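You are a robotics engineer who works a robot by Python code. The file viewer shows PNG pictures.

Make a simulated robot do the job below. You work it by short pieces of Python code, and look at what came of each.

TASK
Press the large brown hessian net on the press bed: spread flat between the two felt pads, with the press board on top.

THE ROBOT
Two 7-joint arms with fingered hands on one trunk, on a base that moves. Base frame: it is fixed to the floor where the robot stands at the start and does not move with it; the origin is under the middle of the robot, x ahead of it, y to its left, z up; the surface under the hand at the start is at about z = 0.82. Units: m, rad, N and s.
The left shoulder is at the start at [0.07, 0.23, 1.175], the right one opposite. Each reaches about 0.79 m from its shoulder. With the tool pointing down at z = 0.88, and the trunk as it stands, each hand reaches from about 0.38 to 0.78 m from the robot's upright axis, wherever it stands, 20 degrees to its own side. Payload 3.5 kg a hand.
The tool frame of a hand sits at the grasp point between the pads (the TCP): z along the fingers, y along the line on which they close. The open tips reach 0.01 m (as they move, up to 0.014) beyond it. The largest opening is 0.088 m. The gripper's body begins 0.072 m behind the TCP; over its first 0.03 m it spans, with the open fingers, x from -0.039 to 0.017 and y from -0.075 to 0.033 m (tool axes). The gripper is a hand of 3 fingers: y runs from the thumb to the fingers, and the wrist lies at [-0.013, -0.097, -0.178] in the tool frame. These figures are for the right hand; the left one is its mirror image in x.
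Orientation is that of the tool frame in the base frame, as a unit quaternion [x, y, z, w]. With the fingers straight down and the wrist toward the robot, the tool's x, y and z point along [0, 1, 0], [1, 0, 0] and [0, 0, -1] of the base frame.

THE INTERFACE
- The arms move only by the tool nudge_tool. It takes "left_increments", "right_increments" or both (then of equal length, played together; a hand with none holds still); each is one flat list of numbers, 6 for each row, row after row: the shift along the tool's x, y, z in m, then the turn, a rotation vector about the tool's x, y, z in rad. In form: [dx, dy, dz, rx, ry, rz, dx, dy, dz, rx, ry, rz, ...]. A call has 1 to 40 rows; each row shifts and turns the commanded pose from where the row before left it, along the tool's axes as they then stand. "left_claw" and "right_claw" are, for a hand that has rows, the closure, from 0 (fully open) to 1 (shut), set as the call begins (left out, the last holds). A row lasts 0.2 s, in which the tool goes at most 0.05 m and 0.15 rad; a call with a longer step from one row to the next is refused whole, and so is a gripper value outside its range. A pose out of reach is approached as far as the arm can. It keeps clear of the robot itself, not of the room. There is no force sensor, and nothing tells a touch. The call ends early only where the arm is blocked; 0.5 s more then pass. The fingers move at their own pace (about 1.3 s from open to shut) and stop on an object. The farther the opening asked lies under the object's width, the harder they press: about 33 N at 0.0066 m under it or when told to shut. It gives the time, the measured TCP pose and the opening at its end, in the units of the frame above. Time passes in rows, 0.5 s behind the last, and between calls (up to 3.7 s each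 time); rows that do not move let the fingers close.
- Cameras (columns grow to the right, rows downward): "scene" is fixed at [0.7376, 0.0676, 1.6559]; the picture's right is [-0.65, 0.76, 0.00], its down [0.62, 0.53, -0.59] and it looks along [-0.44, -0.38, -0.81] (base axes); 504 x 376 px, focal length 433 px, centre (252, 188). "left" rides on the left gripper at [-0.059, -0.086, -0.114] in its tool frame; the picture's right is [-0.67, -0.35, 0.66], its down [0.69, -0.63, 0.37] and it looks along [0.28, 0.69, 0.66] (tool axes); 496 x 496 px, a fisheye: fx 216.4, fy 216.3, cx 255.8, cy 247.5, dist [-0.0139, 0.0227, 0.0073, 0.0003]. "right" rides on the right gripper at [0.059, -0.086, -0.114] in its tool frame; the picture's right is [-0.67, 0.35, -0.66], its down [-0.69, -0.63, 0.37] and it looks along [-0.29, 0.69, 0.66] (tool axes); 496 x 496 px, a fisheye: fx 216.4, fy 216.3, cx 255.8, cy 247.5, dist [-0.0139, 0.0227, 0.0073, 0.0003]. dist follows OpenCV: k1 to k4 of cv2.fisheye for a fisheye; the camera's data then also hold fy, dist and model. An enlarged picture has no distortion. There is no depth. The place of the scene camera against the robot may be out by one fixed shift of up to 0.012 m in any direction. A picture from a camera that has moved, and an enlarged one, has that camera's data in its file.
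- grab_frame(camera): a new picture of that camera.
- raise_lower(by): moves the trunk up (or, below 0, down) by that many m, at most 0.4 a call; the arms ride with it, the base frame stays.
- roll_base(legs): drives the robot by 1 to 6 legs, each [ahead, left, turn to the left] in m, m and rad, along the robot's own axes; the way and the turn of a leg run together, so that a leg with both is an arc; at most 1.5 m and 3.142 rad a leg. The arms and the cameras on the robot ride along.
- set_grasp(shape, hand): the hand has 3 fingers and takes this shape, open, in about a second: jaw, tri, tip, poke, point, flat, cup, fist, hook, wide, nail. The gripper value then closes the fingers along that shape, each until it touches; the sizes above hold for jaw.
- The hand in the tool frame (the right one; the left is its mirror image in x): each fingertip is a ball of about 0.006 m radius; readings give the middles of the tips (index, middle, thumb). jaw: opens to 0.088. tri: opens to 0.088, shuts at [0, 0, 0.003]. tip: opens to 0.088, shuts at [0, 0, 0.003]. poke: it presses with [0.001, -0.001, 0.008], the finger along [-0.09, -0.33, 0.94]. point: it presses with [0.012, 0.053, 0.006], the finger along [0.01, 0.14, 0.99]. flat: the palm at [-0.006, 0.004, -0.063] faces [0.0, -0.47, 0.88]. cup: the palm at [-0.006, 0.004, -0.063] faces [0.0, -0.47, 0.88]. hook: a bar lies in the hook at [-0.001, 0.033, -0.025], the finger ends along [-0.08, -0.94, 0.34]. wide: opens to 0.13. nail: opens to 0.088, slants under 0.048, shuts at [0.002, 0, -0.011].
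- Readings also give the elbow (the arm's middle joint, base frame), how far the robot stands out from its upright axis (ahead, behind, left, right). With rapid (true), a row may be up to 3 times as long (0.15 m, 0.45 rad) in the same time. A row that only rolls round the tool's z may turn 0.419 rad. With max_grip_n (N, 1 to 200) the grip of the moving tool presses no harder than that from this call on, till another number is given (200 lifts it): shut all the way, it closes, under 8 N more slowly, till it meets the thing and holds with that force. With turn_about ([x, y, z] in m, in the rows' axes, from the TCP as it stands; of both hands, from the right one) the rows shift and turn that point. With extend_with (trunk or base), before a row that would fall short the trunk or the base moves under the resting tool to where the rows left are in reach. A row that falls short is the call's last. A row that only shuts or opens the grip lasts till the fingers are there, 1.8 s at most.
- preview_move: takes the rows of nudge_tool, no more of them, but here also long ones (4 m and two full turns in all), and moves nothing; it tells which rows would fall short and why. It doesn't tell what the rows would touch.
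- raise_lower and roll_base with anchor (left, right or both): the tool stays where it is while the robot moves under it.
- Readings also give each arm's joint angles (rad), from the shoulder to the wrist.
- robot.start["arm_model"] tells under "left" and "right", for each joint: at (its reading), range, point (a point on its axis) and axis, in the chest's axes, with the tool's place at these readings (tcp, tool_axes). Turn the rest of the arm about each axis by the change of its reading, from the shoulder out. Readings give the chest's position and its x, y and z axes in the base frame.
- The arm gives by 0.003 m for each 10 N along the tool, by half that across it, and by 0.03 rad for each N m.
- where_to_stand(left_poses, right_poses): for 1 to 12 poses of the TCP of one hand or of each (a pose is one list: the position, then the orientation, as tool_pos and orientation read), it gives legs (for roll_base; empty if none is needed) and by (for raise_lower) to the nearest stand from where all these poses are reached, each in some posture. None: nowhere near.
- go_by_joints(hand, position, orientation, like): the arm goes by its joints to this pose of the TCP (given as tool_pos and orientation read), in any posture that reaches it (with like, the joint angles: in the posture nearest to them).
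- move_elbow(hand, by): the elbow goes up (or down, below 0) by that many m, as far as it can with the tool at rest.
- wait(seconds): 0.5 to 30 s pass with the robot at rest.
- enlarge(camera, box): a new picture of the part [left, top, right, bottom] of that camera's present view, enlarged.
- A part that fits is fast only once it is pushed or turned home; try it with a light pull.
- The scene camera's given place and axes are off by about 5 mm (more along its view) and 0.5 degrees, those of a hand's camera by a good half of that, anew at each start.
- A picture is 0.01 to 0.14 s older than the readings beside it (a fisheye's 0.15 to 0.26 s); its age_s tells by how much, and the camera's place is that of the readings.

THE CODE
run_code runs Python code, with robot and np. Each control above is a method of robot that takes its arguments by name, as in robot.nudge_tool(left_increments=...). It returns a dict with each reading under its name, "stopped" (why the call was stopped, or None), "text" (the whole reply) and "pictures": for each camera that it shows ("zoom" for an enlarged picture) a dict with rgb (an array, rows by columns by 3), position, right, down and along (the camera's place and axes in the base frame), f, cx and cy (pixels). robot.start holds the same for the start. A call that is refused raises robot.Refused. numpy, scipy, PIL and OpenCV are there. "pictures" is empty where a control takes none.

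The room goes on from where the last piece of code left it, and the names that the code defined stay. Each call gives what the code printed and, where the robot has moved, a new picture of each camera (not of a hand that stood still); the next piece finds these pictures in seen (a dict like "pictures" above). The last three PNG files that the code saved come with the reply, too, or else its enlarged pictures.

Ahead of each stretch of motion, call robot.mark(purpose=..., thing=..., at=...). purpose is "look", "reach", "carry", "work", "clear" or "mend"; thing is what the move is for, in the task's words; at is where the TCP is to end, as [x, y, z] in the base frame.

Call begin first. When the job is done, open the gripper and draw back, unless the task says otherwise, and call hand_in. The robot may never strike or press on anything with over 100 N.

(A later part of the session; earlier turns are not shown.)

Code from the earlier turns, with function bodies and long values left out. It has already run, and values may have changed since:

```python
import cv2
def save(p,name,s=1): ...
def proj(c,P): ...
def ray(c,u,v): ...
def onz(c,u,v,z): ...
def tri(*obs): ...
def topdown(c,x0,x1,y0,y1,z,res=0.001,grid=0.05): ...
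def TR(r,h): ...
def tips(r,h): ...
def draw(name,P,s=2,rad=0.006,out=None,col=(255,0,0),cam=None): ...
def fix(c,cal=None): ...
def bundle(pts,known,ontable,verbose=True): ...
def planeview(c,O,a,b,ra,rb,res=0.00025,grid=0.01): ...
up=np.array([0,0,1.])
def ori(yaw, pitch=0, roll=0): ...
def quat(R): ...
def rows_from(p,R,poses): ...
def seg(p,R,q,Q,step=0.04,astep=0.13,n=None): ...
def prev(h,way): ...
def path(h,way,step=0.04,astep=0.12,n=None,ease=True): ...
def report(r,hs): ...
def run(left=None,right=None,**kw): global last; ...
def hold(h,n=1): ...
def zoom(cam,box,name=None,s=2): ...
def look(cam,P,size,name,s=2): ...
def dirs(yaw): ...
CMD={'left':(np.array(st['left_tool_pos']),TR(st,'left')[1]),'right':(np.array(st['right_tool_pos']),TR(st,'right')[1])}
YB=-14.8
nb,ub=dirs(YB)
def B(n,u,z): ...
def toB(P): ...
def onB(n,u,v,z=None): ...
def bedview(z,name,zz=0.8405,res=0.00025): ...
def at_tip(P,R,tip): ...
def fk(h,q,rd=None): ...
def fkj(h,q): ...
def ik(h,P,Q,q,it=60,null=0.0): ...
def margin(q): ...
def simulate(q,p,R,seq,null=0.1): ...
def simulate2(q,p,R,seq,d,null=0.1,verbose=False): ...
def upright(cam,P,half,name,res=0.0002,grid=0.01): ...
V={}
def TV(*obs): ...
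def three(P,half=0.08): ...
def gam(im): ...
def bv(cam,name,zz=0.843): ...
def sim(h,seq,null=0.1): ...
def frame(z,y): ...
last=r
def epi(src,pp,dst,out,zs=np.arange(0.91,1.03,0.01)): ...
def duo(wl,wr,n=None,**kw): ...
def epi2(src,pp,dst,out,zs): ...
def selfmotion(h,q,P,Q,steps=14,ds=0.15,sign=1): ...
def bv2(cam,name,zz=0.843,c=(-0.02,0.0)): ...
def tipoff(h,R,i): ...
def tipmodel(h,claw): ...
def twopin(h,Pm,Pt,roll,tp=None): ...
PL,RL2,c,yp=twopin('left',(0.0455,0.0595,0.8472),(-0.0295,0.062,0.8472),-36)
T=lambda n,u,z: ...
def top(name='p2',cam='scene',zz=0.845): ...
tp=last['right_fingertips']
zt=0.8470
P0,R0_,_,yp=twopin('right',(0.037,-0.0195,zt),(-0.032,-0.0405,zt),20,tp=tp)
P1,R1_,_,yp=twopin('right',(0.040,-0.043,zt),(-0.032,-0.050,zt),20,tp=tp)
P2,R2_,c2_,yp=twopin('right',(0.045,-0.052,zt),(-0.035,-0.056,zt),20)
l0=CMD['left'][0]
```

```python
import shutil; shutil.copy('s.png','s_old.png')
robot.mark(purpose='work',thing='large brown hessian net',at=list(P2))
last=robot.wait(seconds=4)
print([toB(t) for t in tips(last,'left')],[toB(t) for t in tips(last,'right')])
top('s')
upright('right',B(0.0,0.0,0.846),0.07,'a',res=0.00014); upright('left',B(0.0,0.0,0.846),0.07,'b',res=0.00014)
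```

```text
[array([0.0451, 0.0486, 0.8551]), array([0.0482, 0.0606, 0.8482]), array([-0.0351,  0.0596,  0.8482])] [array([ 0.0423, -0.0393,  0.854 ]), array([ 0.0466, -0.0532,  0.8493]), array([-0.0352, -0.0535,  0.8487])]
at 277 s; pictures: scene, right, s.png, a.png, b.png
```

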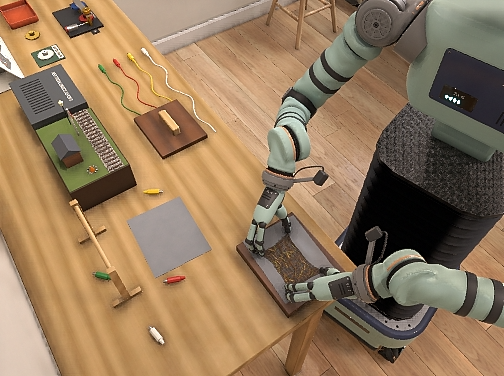

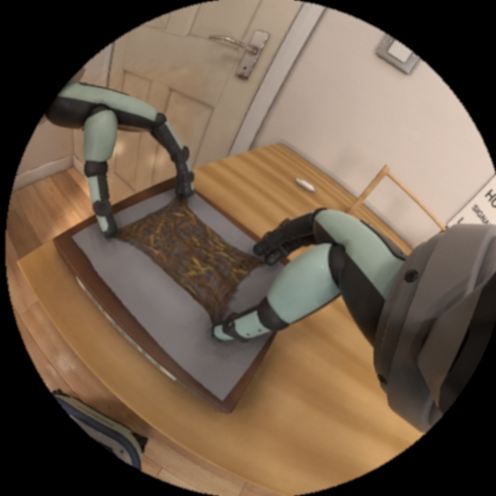

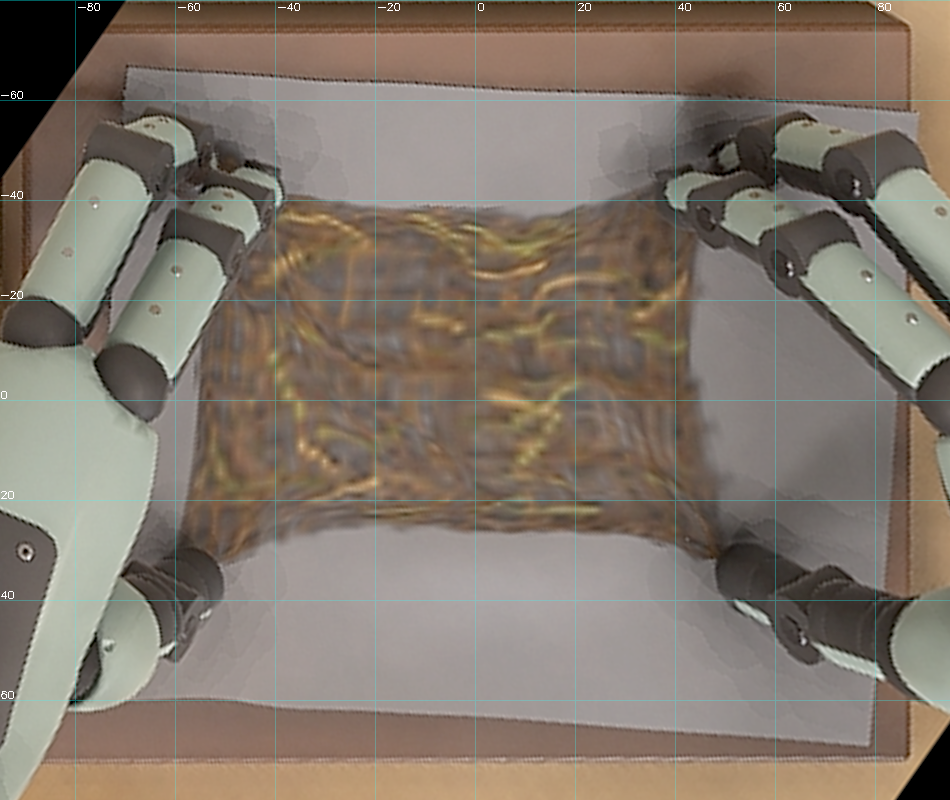

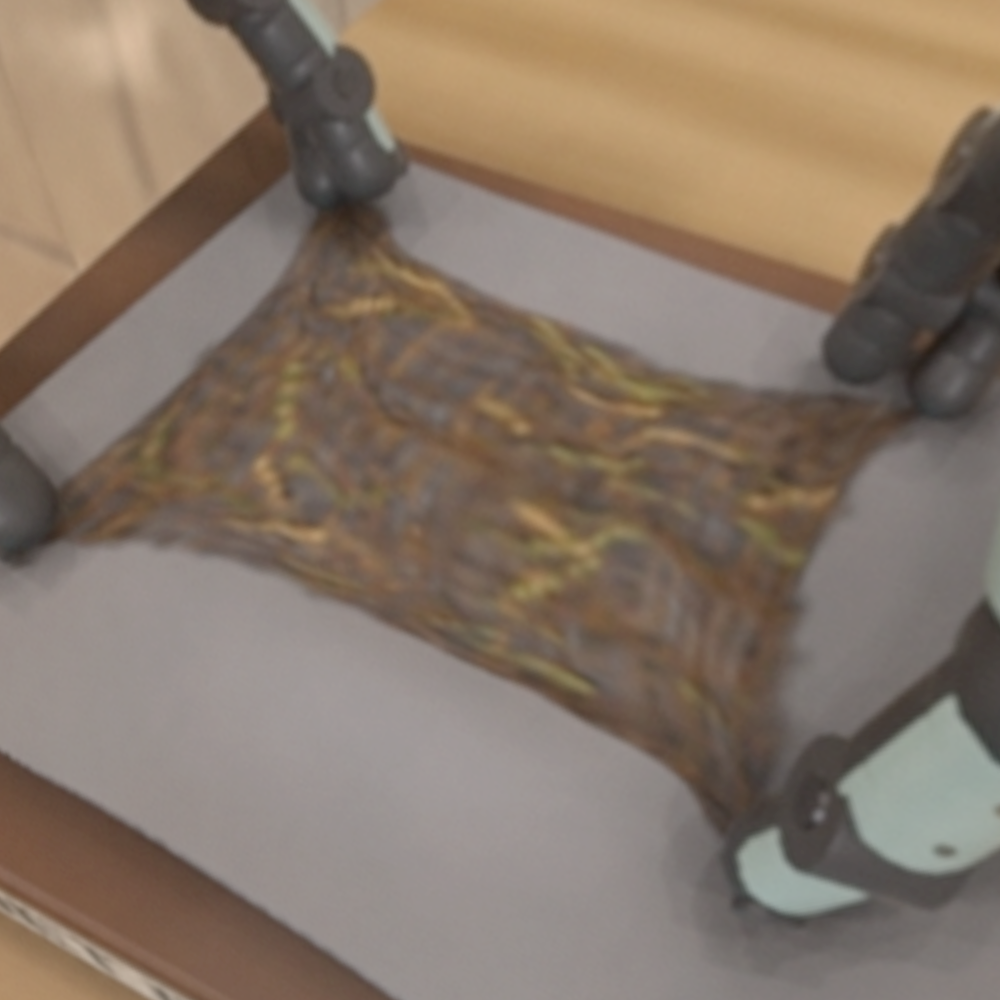

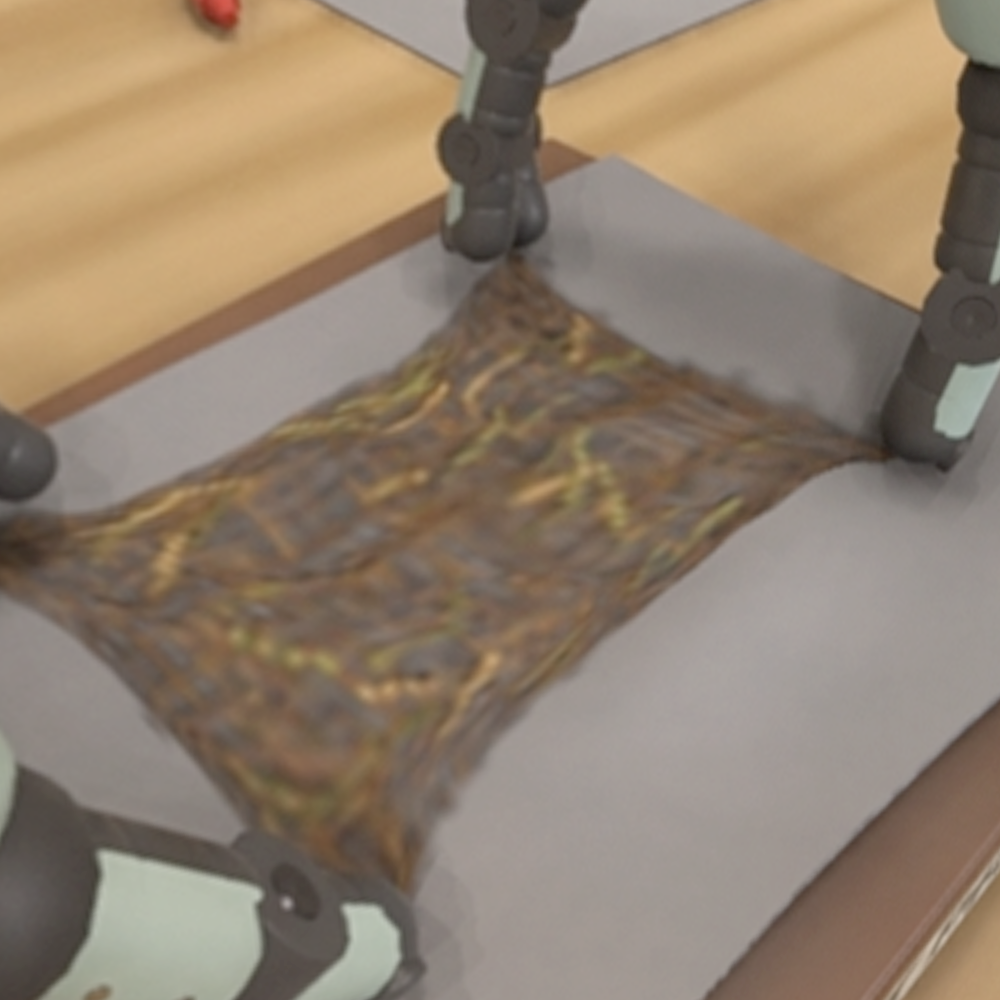

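```python
cams={k:fix(look(k,B(0,0,0.845),0.19 if k!='scene' else 0.2,None)) for k in ('scene','left','right')}
def pv(k,zz,res=0.0003): 
    return cv2.cvtColor(planeview(cams[k],B(0,0,zz),-ub,-nb,(-0.09,0.09),(-0.075,0.075),res=res,grid=0),cv2.COLOR_RGB2LAB).astype(np.float32)
zs=np.arange(0.838,0.858,0.0005)
def hp(im):
    x=im[...,0]*0.5+im[...,2]; return cv2.GaussianBlur(x,(0,0),2.0)-cv2.GaussianBlur(x,(0,0),10)
def ncc(a,b,s=16):
    g=lambda x:cv2.GaussianBlur(x,(0,0),s); return g(a*b)/np.sqrt(g(a*a)*g(b*b)+1e-3)
S={'sl':[],'sr':[],'lr':[]}
for zz in zs:
    s,l,r=[hp(pv(k,zz)) for k in ('scene','left','right')]
    S['sl'].append(ncc(s,l)); S['sr'].append(ncc(s,r)); S['lr'].append(ncc(l,r))
for k in S:
    A=np.array(S[k]); H=zs[A.argmax(0)]; print(k)
    for n in (0.03,0.02,0.01,0.0,-0.01,-0.02):
        print(n,[f'{(H[int((0.075-n)/0.0003),int((0.09-u)/0.0003)]-0.842)*1000:4.1f}' for u in (0.045,0.03,0.015,0,-0.015,-0.03)])
print('felt far-right corner',TV(('b',612,157),('s2',0,0)) if 's2' in V else toB(onz(V['b'],612,157,0.842)), 'bed corner',toB(onz(V['b'],552,140,0.840)))
```

```text
sl
0.03 [' 1.0', ' 1.0', ' 1.0', ' 1.0', ' 1.0', ' 1.0']
0.02 [' 1.0', ' 1.0', ' 1.0', ' 1.0', ' 1.0', ' 1.0']
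0.01 [' 1.5', ' 1.0', ' 1.0', ' 1.0', ' 1.0', ' 1.0']
0.0 [' 1.5', ' 1.0', ' 1.0', ' 1.0', ' 1.0', ' 1.0']
-0.01 [' 1.0', ' 1.0', ' 1.0', ' 1.0', ' 1.0', ' 1.0']
-0.02 [' 0.5', ' 0.5', ' 0.5', ' 1.0', ' 1.5', ' 1.5']
sr
0.03 [' 2.0', ' 2.0', ' 2.0', ' 2.0', ' 2.5', ' 2.5']
0.02 [' 2.5', ' 3.0', ' 2.5', ' 2.5', ' 2.5', ' 3.0']
0.01 [' 2.5', ' 2.5', ' 2.5', ' 2.5', ' 3.0', ' 2.5']
0.0 [' 3.0', ' 2.5', ' 3.0', ' 3.0', ' 3.5', ' 3.0']
-0.01 [' 2.5', ' 2.5', ' 3.0', ' 3.0', ' 3.0', ' 3.0']
-0.02 [' 2.5', ' 3.0', ' 3.0', ' 4.0', ' 4.0', ' 4.0']
lr
0.03 [' 3.0', ' 2.5', ' 1.5', ' 1.5', '10.5', ' 4.0']
0.02 [' 2.5', ' 3.5', ' 2.5', ' 1.5', ' 4.5', ' 4.5']
0.01 [' 2.0', ' 1.5', ' 2.0', ' 2.0', ' 3.5', ' 2.5']
0.0 [' 2.0', ' 2.0', ' 2.5', ' 0.5', ' 4.0', ' 2.5']
-0.01 [' 2.0', ' 0.5', ' 2.5', ' 2.5', ' 4.0', ' 3.0']
-0.02 [' 7.0', '11.0', ' 8.0', '16.0', '15.5', ' 8.5']
felt far-right corner [ 0.0559 -0.0896  0.842 ] bed corner [ 0.0718 -0.0891  0.84  ]
at 277 s; pictures: 692_zoom.png, 694_zoom.png, 696_zoom.png
```

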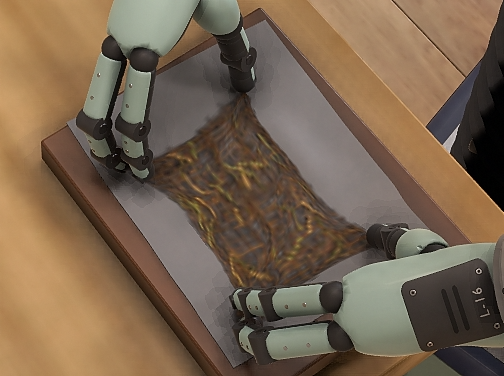

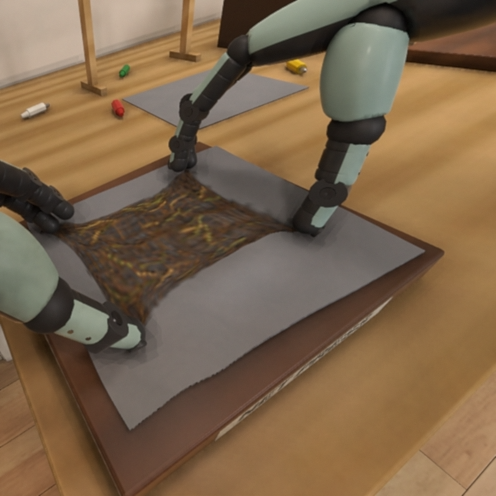

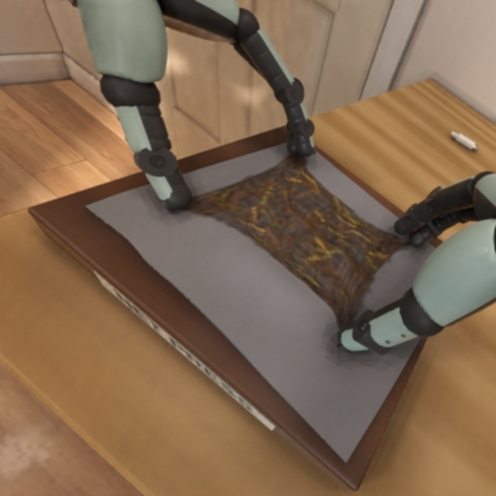

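```python
P3,R3_,c3_,yp=twopin('right',(0.048,-0.058,0.8473),(-0.038,-0.061,0.8473),20)
robot.mark(purpose='work',thing='large brown hessian net',at=list(P3))
run(right=path('right',[(P3,R3_)],n=3),right_claw=c3_)
print([toB(t) for t in tips(last,'left')],[toB(t) for t in tips(last,'right')])
top('p1')
PR,RR6,c,yp=twopin('right',(0.038,-0.009,0.848),(-0.027,-0.002,0.848),2.5); print(toB(PR),c,yp)
robot.mark(purpose='reach',thing='large brown hessian net',at=list(PR))
run(right=[(P3+ub*0.0015+up*0.001,R3_),(P3+ub*0.002+up*0.006,R3_),(P3+ub*0.002+up*0.015,R3_)])
w=[(B(0.004,-0.04,0.877),ori(YB+4,2,14)),(PR+up*0.03-ub*0.016,ori(YB+2,1.4,9))]
run(right=path('right',w,step=0.02),right_claw=c+0.03,max_grip_n=200)
print([toB(t) for t in tips(last,'right')])
top('s'); top('r','right')
```

```text
t 277.9 stopped None chest [-0.0961, -0.0001, 1.1472]
right pos [ 0.3628 -0.1908  0.8514] err [0.0012 0.0001 0.0004] rot err [ 0.0078 -0.0006 -0.0012] w 0.073
  tips tool [[0.0047, 0.0426, 0.0027], [-0.0098, 0.042, 0.0022], [0.0025, -0.0417, 0.0031]] 
  tips [[0.4057, -0.1911, 0.8528], [0.4036, -0.2047, 0.8482], [0.3221, -0.1819, 0.8471]] 
  q [0.278, 0.487, -0.175, 2.164, 0.892, -1.644, 1.257] elbow [0.0206, -0.371, 0.8815]
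[array([0.0452, 0.0486, 0.8549]), array([0.0483, 0.0606, 0.848 ]), array([-0.035 ,  0.0597,  0.848 ])] [array([ 0.0471, -0.045 ,  0.8528]), array([ 0.0484, -0.0587,  0.8482]), array([-0.0362, -0.0575,  0.8471])]
[ 0.0053 -0.0011  0.8509] 0.4129698827486691 (np.float64(1.9588091326511368), np.float64(1.3479308116404878))
t 279.0 stopped None chest [-0.0959, -0.0006, 1.1471]
right pos [ 0.3619 -0.1898  0.8647] err [-0.0002 -0.0008 -0.0013] rot err [ 0.0039  0.0016 -0.0039] w 0.0728
  tips tool [[0.0047, 0.0426, 0.0027], [-0.0091, 0.0427, 0.0027], [-0.0006, -0.0438, 0.0026]] 
  tips [[0.4048, -0.1902, 0.866], [0.4034, -0.2031, 0.8613], [0.3187, -0.1836, 0.8598]] 
  q [0.302, 0.49, -0.166, 2.183, 0.925, -1.7, 1.292] elbow [0.0291, -0.3704, 0.8819]
t 280.3 stopped None chest [-0.0957, -0.0004, 1.1471]
right pos [ 0.3729 -0.1541  0.8782] err [ 0.0004 -0.0006 -0.0027] rot err [-0.0006 -0.0008  0.001 ] w 0.0461
  tips tool [[0.0047, 0.0294, 0.0041], [-0.0092, 0.0302, 0.0033], [-0.0001, -0.0277, 0.0024]] 
  tips [[0.4028, -0.1554, 0.8756], [0.4006, -0.1691, 0.8743], [0.346, -0.1477, 0.8751]] 
  q [0.492, 0.347, -0.309, 2.142, 0.86, -2.15, 1.564] elbow [0.0858, -0.3186, 0.8849]
[array([ 0.0351, -0.0112,  0.8756]), array([ 0.0365, -0.0251,  0.8743]), array([-0.0218, -0.0183,  0.8751])]
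at 280 s; pictures: scene, right, p1.png, s.png, r.png
```

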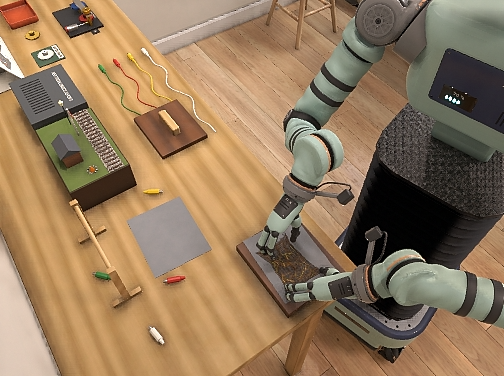

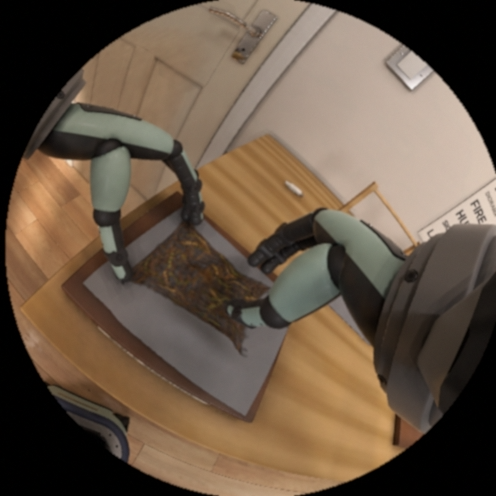

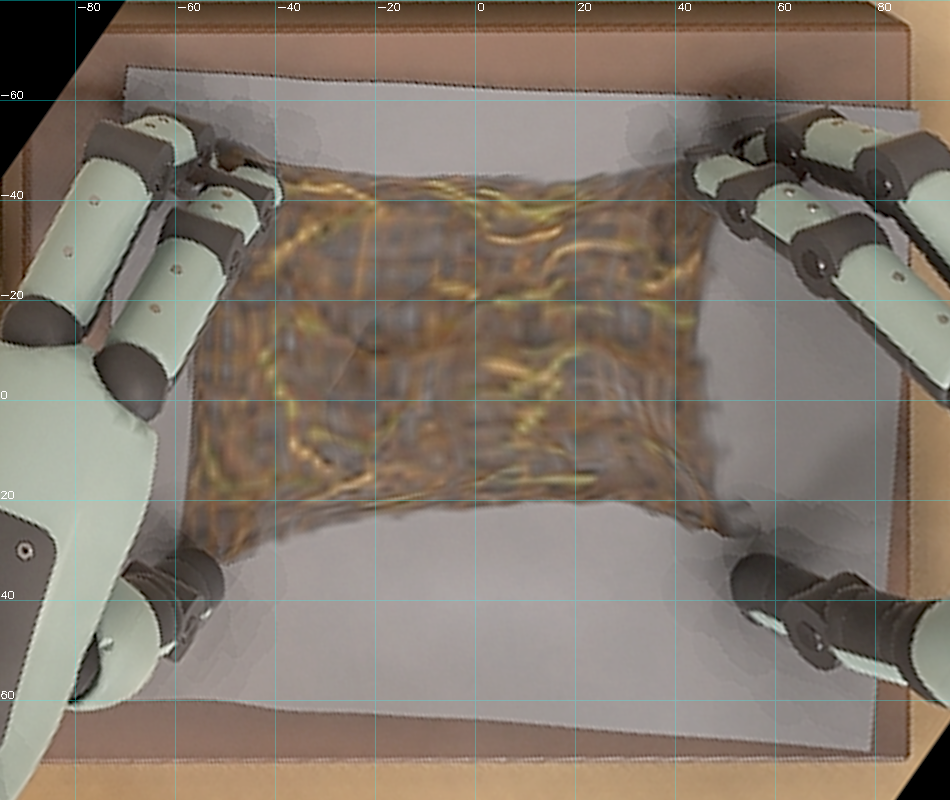

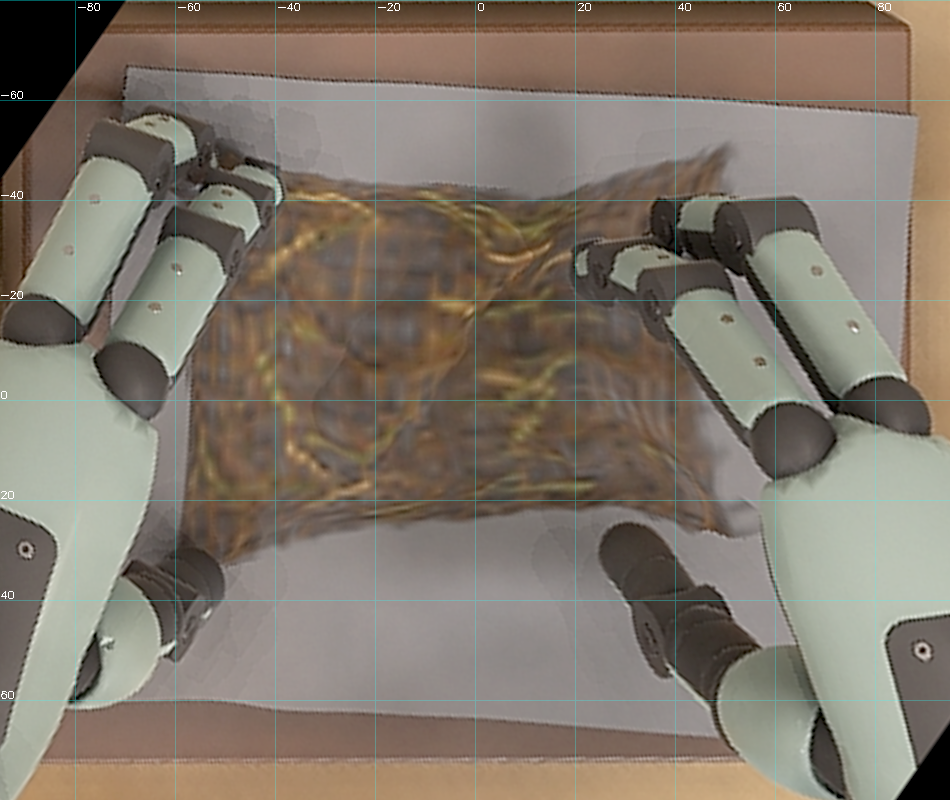

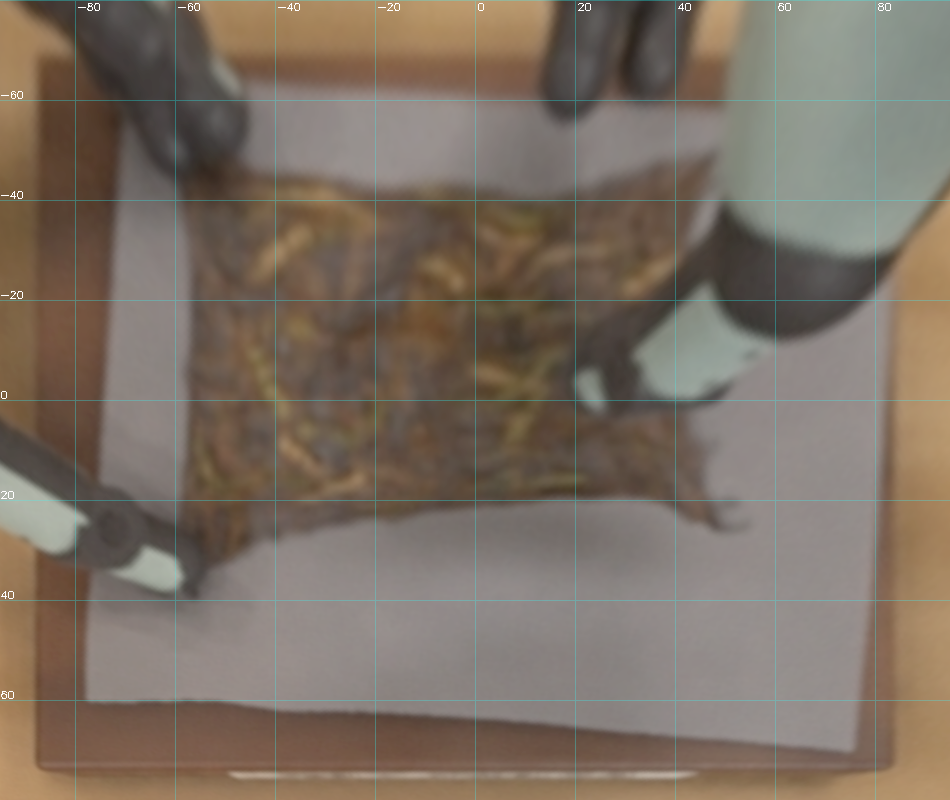

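```python
tp=last['right_fingertips']; zt=0.8472
P0,R0_,_,yp=twopin('right',(0.039,-0.011,zt),(-0.0195,-0.004,zt),2.5,tp=tp); print(toB(P0),yp)
P1,R1_,c1_,yp=twopin('right',(0.042,-0.011,zt),(-0.030,-0.004,zt),2.5); print(toB(P1),c1_,yp)
robot.mark(purpose='work',thing='large brown hessian net',at=list(P1))
run(right=path('right',[(P0+up*0.012,R0_),(P0,R0_)],step=0.012),max_grip_n=1)
print([toB(t) for t in tips(last,'right')])
run(right=path('right',[(P1,R1_)],n=2),right_claw=c1_)
print([toB(t) for t in tips(last,'right')])
top('s'); top('l','left'); upright('right',B(0.0,0.0,0.846),0.07,'a',res=0.00015)
```

```text
[ 0.0083 -0.003   0.8502] (np.float64(2.0600359980270806), np.float64(1.2823400699663192))
[ 0.0058 -0.0031  0.8499] 0.33068134037703795 (np.float64(1.7178232668312141), np.float64(1.3539199225377725))
t 281.8 stopped None chest [-0.0965, -0.0001, 1.1473]
right pos [ 0.3797 -0.1421  0.8519] err [ 0.0008 -0.0015  0.0017] rot err [0.0045 0.0011 0.0038] w 0.0484
  tips tool [[0.0049, 0.0298, 0.0042], [-0.0092, 0.0302, 0.0033], [0.0002, -0.0319, 0.0019]] 
  tips [[0.41, -0.1436, 0.8485], [0.4073, -0.1575, 0.8488], [0.3487, -0.1349, 0.8494]] 
  q [0.524, 0.323, -0.417, 2.037, 0.75, -2.14, 1.567] elbow [0.0902, -0.3086, 0.8877]
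[array([0.039 , 0.002 , 0.8485]), array([ 0.04  , -0.0121,  0.8488]), array([-0.0225, -0.0052,  0.8494])]
t 282.7 stopped None chest [-0.0961, -0.0001, 1.1472]
right pos [ 0.3782 -0.141   0.8517] err [ 0.0016 -0.0009  0.0018] rot err [ 0.0002 -0.0013  0.0024] w 0.0597
  tips tool [[0.005, 0.0359, 0.0038], [-0.0092, 0.0375, 0.0031], [0.0005, -0.0351, 0.0029]] 
  tips [[0.4144, -0.144, 0.849], [0.4128, -0.1582, 0.8491], [0.3442, -0.1325, 0.848]] 
  q [0.522, 0.314, -0.421, 2.04, 0.74, -2.155, 1.578] elbow [0.0877, -0.3067, 0.8843]
[array([0.0434, 0.0028, 0.849 ]), array([ 0.0455, -0.0114,  0.8491]), array([-0.0274, -0.0041,  0.848 ])]
at 283 s; pictures: scene, right, s.png, l.png, a.png
```

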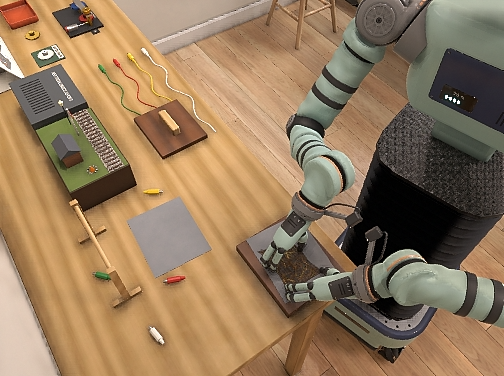

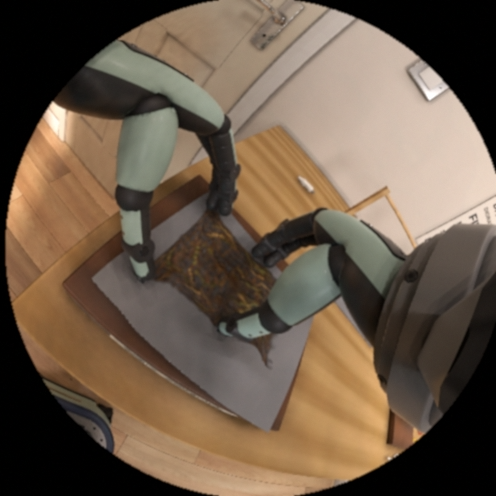

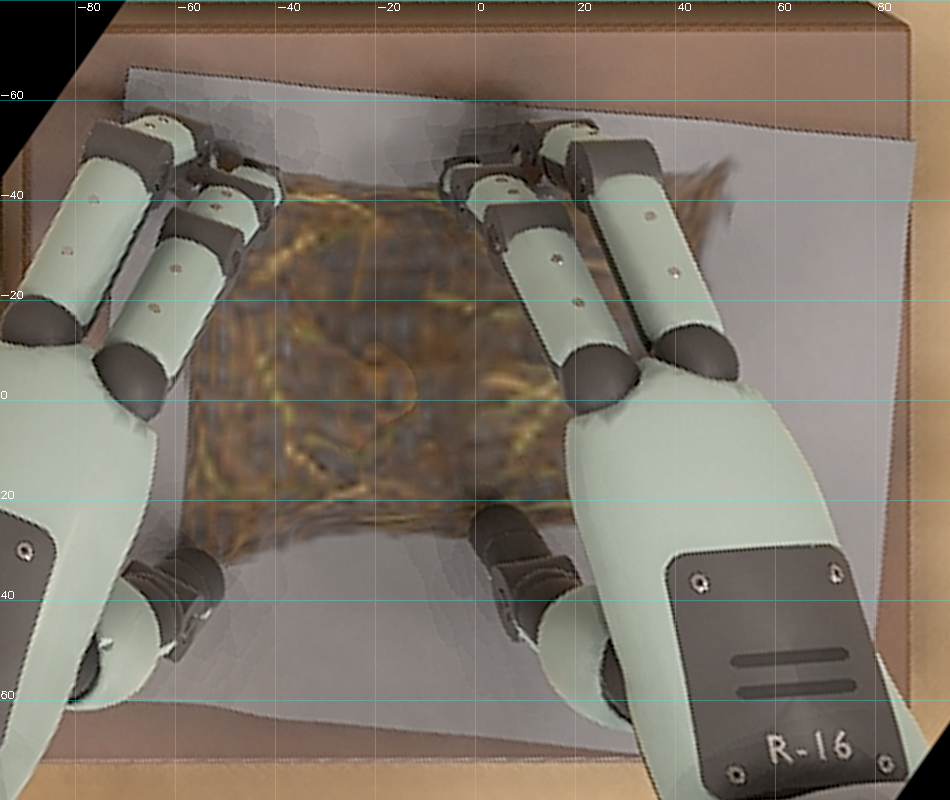

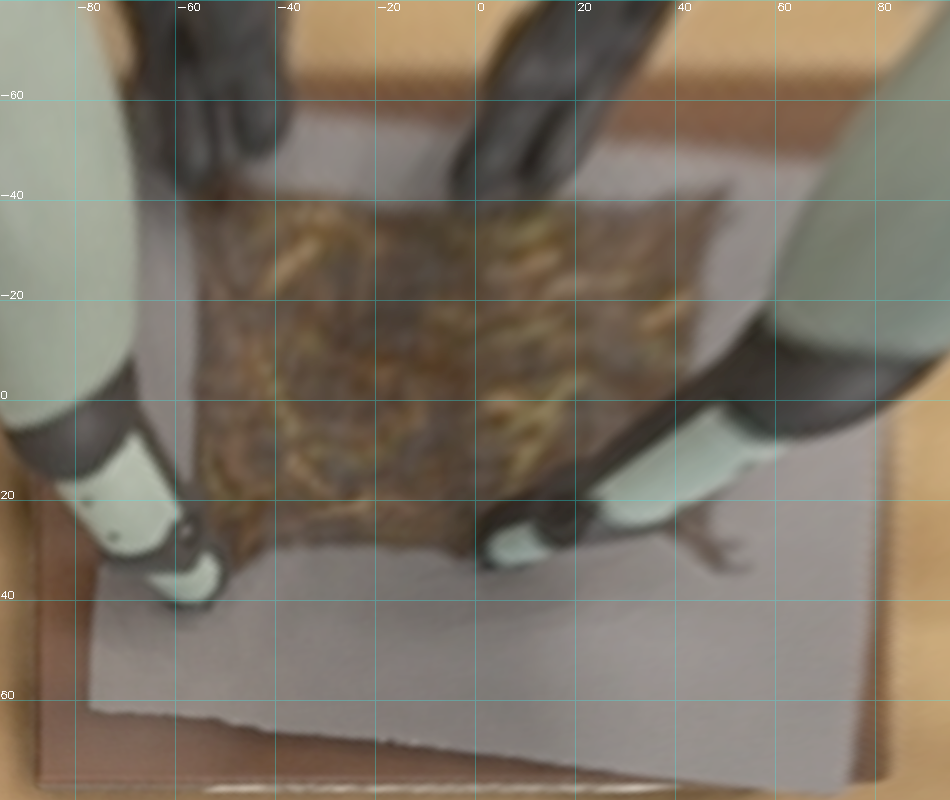

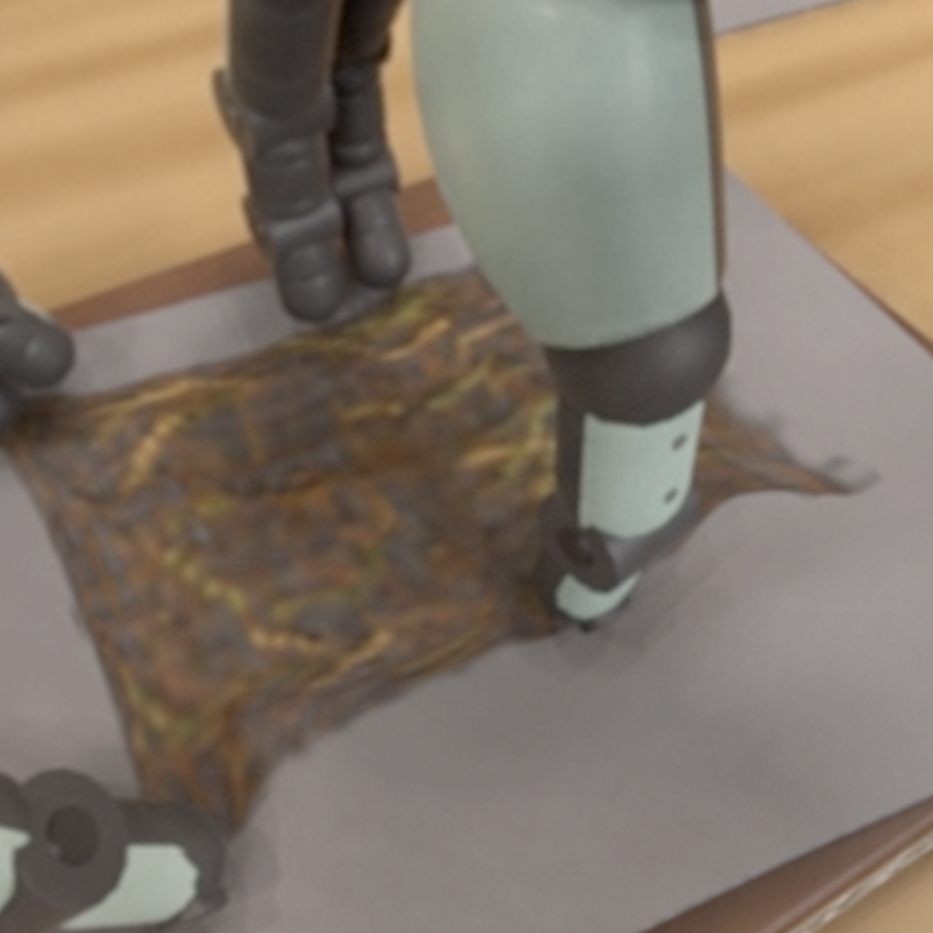

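```python
PR,RR7,c,yp=twopin('right',(0.037,-0.006,0.848),(-0.023,-0.004,0.848),35); print(toB(PR),c,yp)
robot.mark(purpose='mend',thing='large brown hessian net',at=list(PR))
run(right=[(P1+nb*0.003,R1_),(P1+nb*0.005,R1_),(P1+nb*0.005+up*0.005,R1_),(P1+nb*0.005+up*0.014,R1_)])
w=[(PR+up*0.02-ub*0.004,RR7)]
print(prev('right',w).split('\n')[0])
run(right=path('right',w),right_claw=c,max_grip_n=200)
print([toB(t) for t in tips(last,'right')],last['right_fingertips'])
top('s'); top('l','left'); top('r','right')
```

```text
[ 0.0064 -0.0029  0.8528] 0.47623607516605904 (np.float64(4.852250349729564), np.float64(5.92155084248912))
t 284.1 stopped None chest [-0.0959, -0.0001, 1.1475]
right pos [ 0.3832 -0.1404  0.864 ] err [0.0018 0.001  0.0001] rot err [-0.0029 -0.0038 -0.0005] w 0.0591
  tips tool [[0.005, 0.0359, 0.0038], [-0.0084, 0.0344, 0.004], [0.0002, -0.0361, 0.0028]] 
  tips [[0.4194, -0.1435, 0.8614], [0.4149, -0.1562, 0.8606], [0.3482, -0.1319, 0.8602]] 
  q [0.546, 0.307, -0.4, 2.046, 0.777, -2.204, 1.587] elbow [0.0969, -0.3016, 0.8896]
every row is in reach
t 285.8 stopped None chest [-0.0962, -0.0006, 1.1477]
right pos [ 0.3772 -0.1439  0.8736] err [0.0011 0.     0.0008] rot err [ 0.0011 -0.002  -0.0021] w 0.0451
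  tips tool [[0.0059, 0.0289, 0.0046], [-0.0099, 0.0292, 0.0029], [0.0004, -0.0295, 0.0019]] 
  tips [[0.4068, -0.1416, 0.8763], [0.4055, -0.1555, 0.8686], [0.3487, -0.1374, 0.8692]] 
  q [0.284, 0.483, -0.232, 2.149, 0.82, -1.367, 1.332] elbow [0.0226, -0.3686, 0.8825]
[array([0.0355, 0.0032, 0.8763]), array([ 0.0377, -0.0106,  0.8686]), array([-0.0218, -0.0076,  0.8692])] [[0.0059, 0.0289, 0.0046], [-0.0099, 0.0292, 0.0029], [0.0004, -0.0295, 0.0019]]
at 286 s; pictures: scene, right, s.png, l.png, r.png
```

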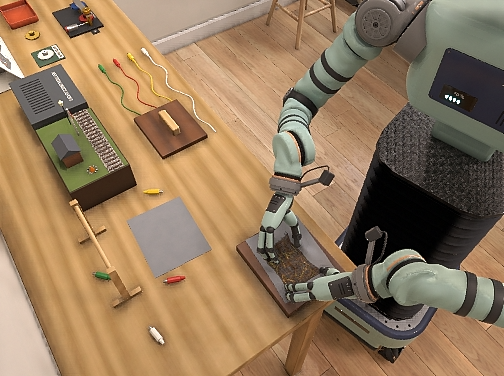

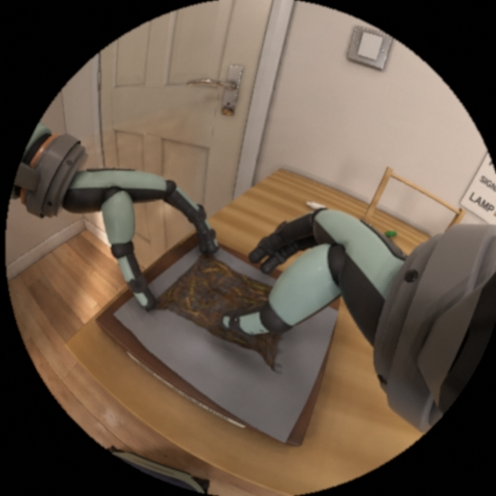

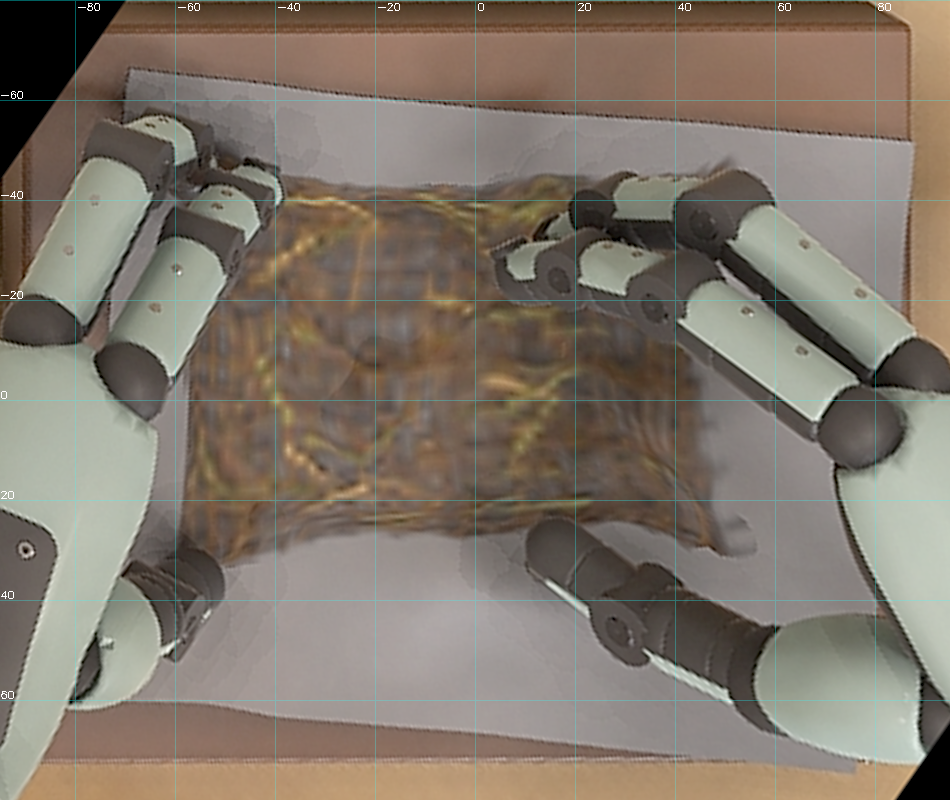

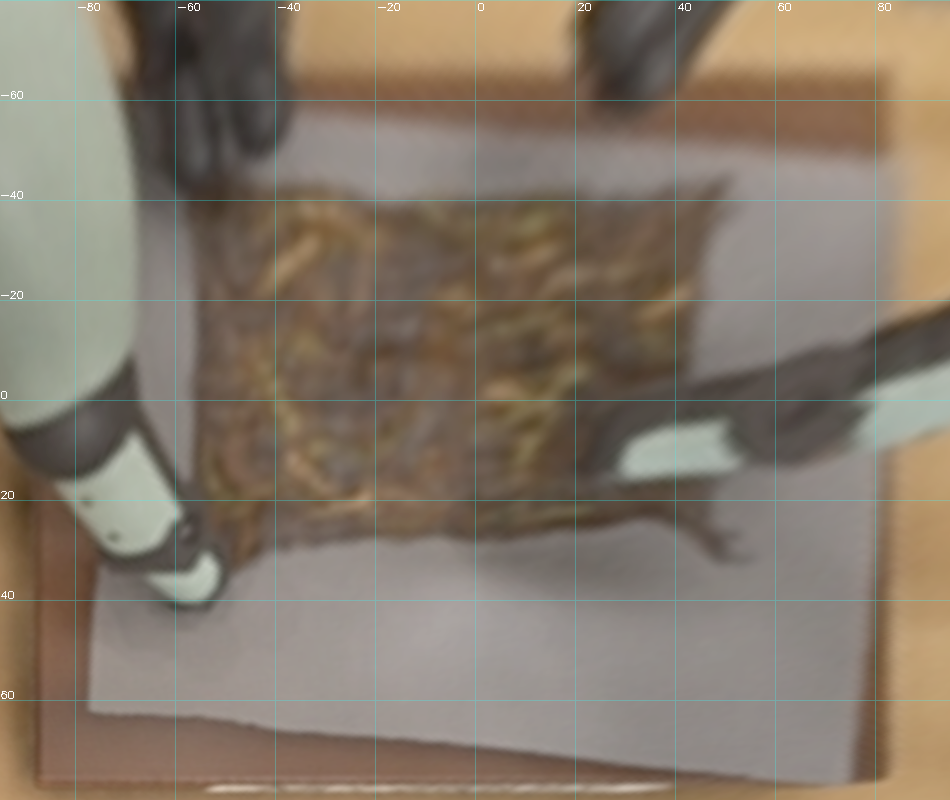

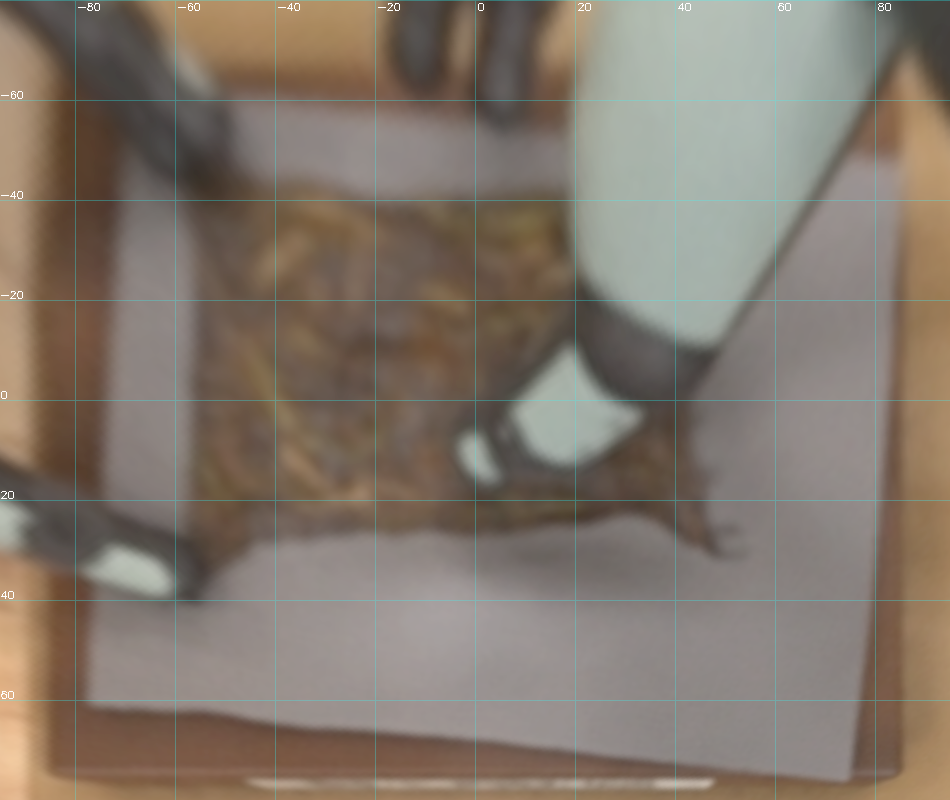

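```python
tp=last['right_fingertips']; zt=0.8458
P0,R0_,_,yp=twopin('right',(0.036,-0.005,zt),(-0.023,-0.003,zt),35,tp=tp); print(toB(P0),yp)
P1,R1_,c1_,yp=twopin('right',(0.043,-0.005,zt),(-0.029,-0.003,zt),35); print(toB(P1),c1_,yp)
robot.mark(purpose='work',thing='large brown hessian net',at=list(P1))
run(right=path('right',[(P0+up*0.011,R0_),(P0,R0_)],step=0.01),max_grip_n=1)
print([toB(t) for t in tips(last,'right')],last['right_fingertips'])
run(right=path('right',[(P1,R1_)],n=2),right_claw=c1_)
print([toB(t) for t in tips(last,'right')],last['right_fingertips'])
top('s'); top('l','left'); upright('right',B(0.0,0.0,0.846),0.07,'a',res=0.00015)
```

```text
[ 0.0059 -0.0015  0.8505] (np.float64(5.639607923678135), np.float64(6.537525411568913))
[ 0.0065 -0.0018  0.8505] 0.3343612060809208 (np.float64(3.8396487357190363), np.float64(5.075873191408475))
t 287.0 stopped None chest [-0.0965, -0.0007, 1.1485]
right pos [ 0.3788 -0.1401  0.853 ] err [ 0.0018 -0.0015  0.0025] rot err [ 0.0039 -0.0001  0.0024] w 0.0451
  tips tool [[0.0059, 0.0289, 0.0046], [-0.0099, 0.0292, 0.0029], [0.0019, -0.0286, 0.0019]] 
  tips [[0.4084, -0.1372, 0.8559], [0.4073, -0.1511, 0.8483], [0.3512, -0.133, 0.8493]] 
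  q [0.26, 0.473, -0.258, 2.098, 0.775, -1.267, 1.265] elbow [0.0121, -0.3635, 0.8784]
[array([0.0359, 0.0078, 0.8559]), array([ 0.0384, -0.0059,  0.8483]), array([-0.0205, -0.0027,  0.8493])] [[0.0059, 0.0289, 0.0046], [-0.0099, 0.0292, 0.0029], [0.0019, -0.0286, 0.0019]]
t 287.9 stopped None chest [-0.0961, -0.0005, 1.1485]
right pos [ 0.3795 -0.1397  0.8531] err [ 0.002  -0.0007  0.0026] rot err [0.003  0.0011 0.0004] w 0.0618
  tips tool [[0.005, 0.0346, 0.0037], [-0.0098, 0.038, 0.0037], [0.0024, -0.0337, 0.003]] 
  tips [[0.4145, -0.1401, 0.856], [0.4163, -0.1528, 0.8478], [0.3473, -0.1297, 0.8491]] 
  q [0.267, 0.454, -0.253, 2.101, 0.77, -1.318, 1.311] elbow [0.0174, -0.359, 0.877]
[array([0.0426, 0.0065, 0.856 ]), array([ 0.0475, -0.0053,  0.8478]), array([-0.0251, -0.0005,  0.8491])] [[0.005, 0.0346, 0.0037], [-0.0098, 0.038, 0.0037], [0.0024, -0.0337, 0.003]]
at 288 s; pictures: scene, right, s.png, l.png, a.png
```

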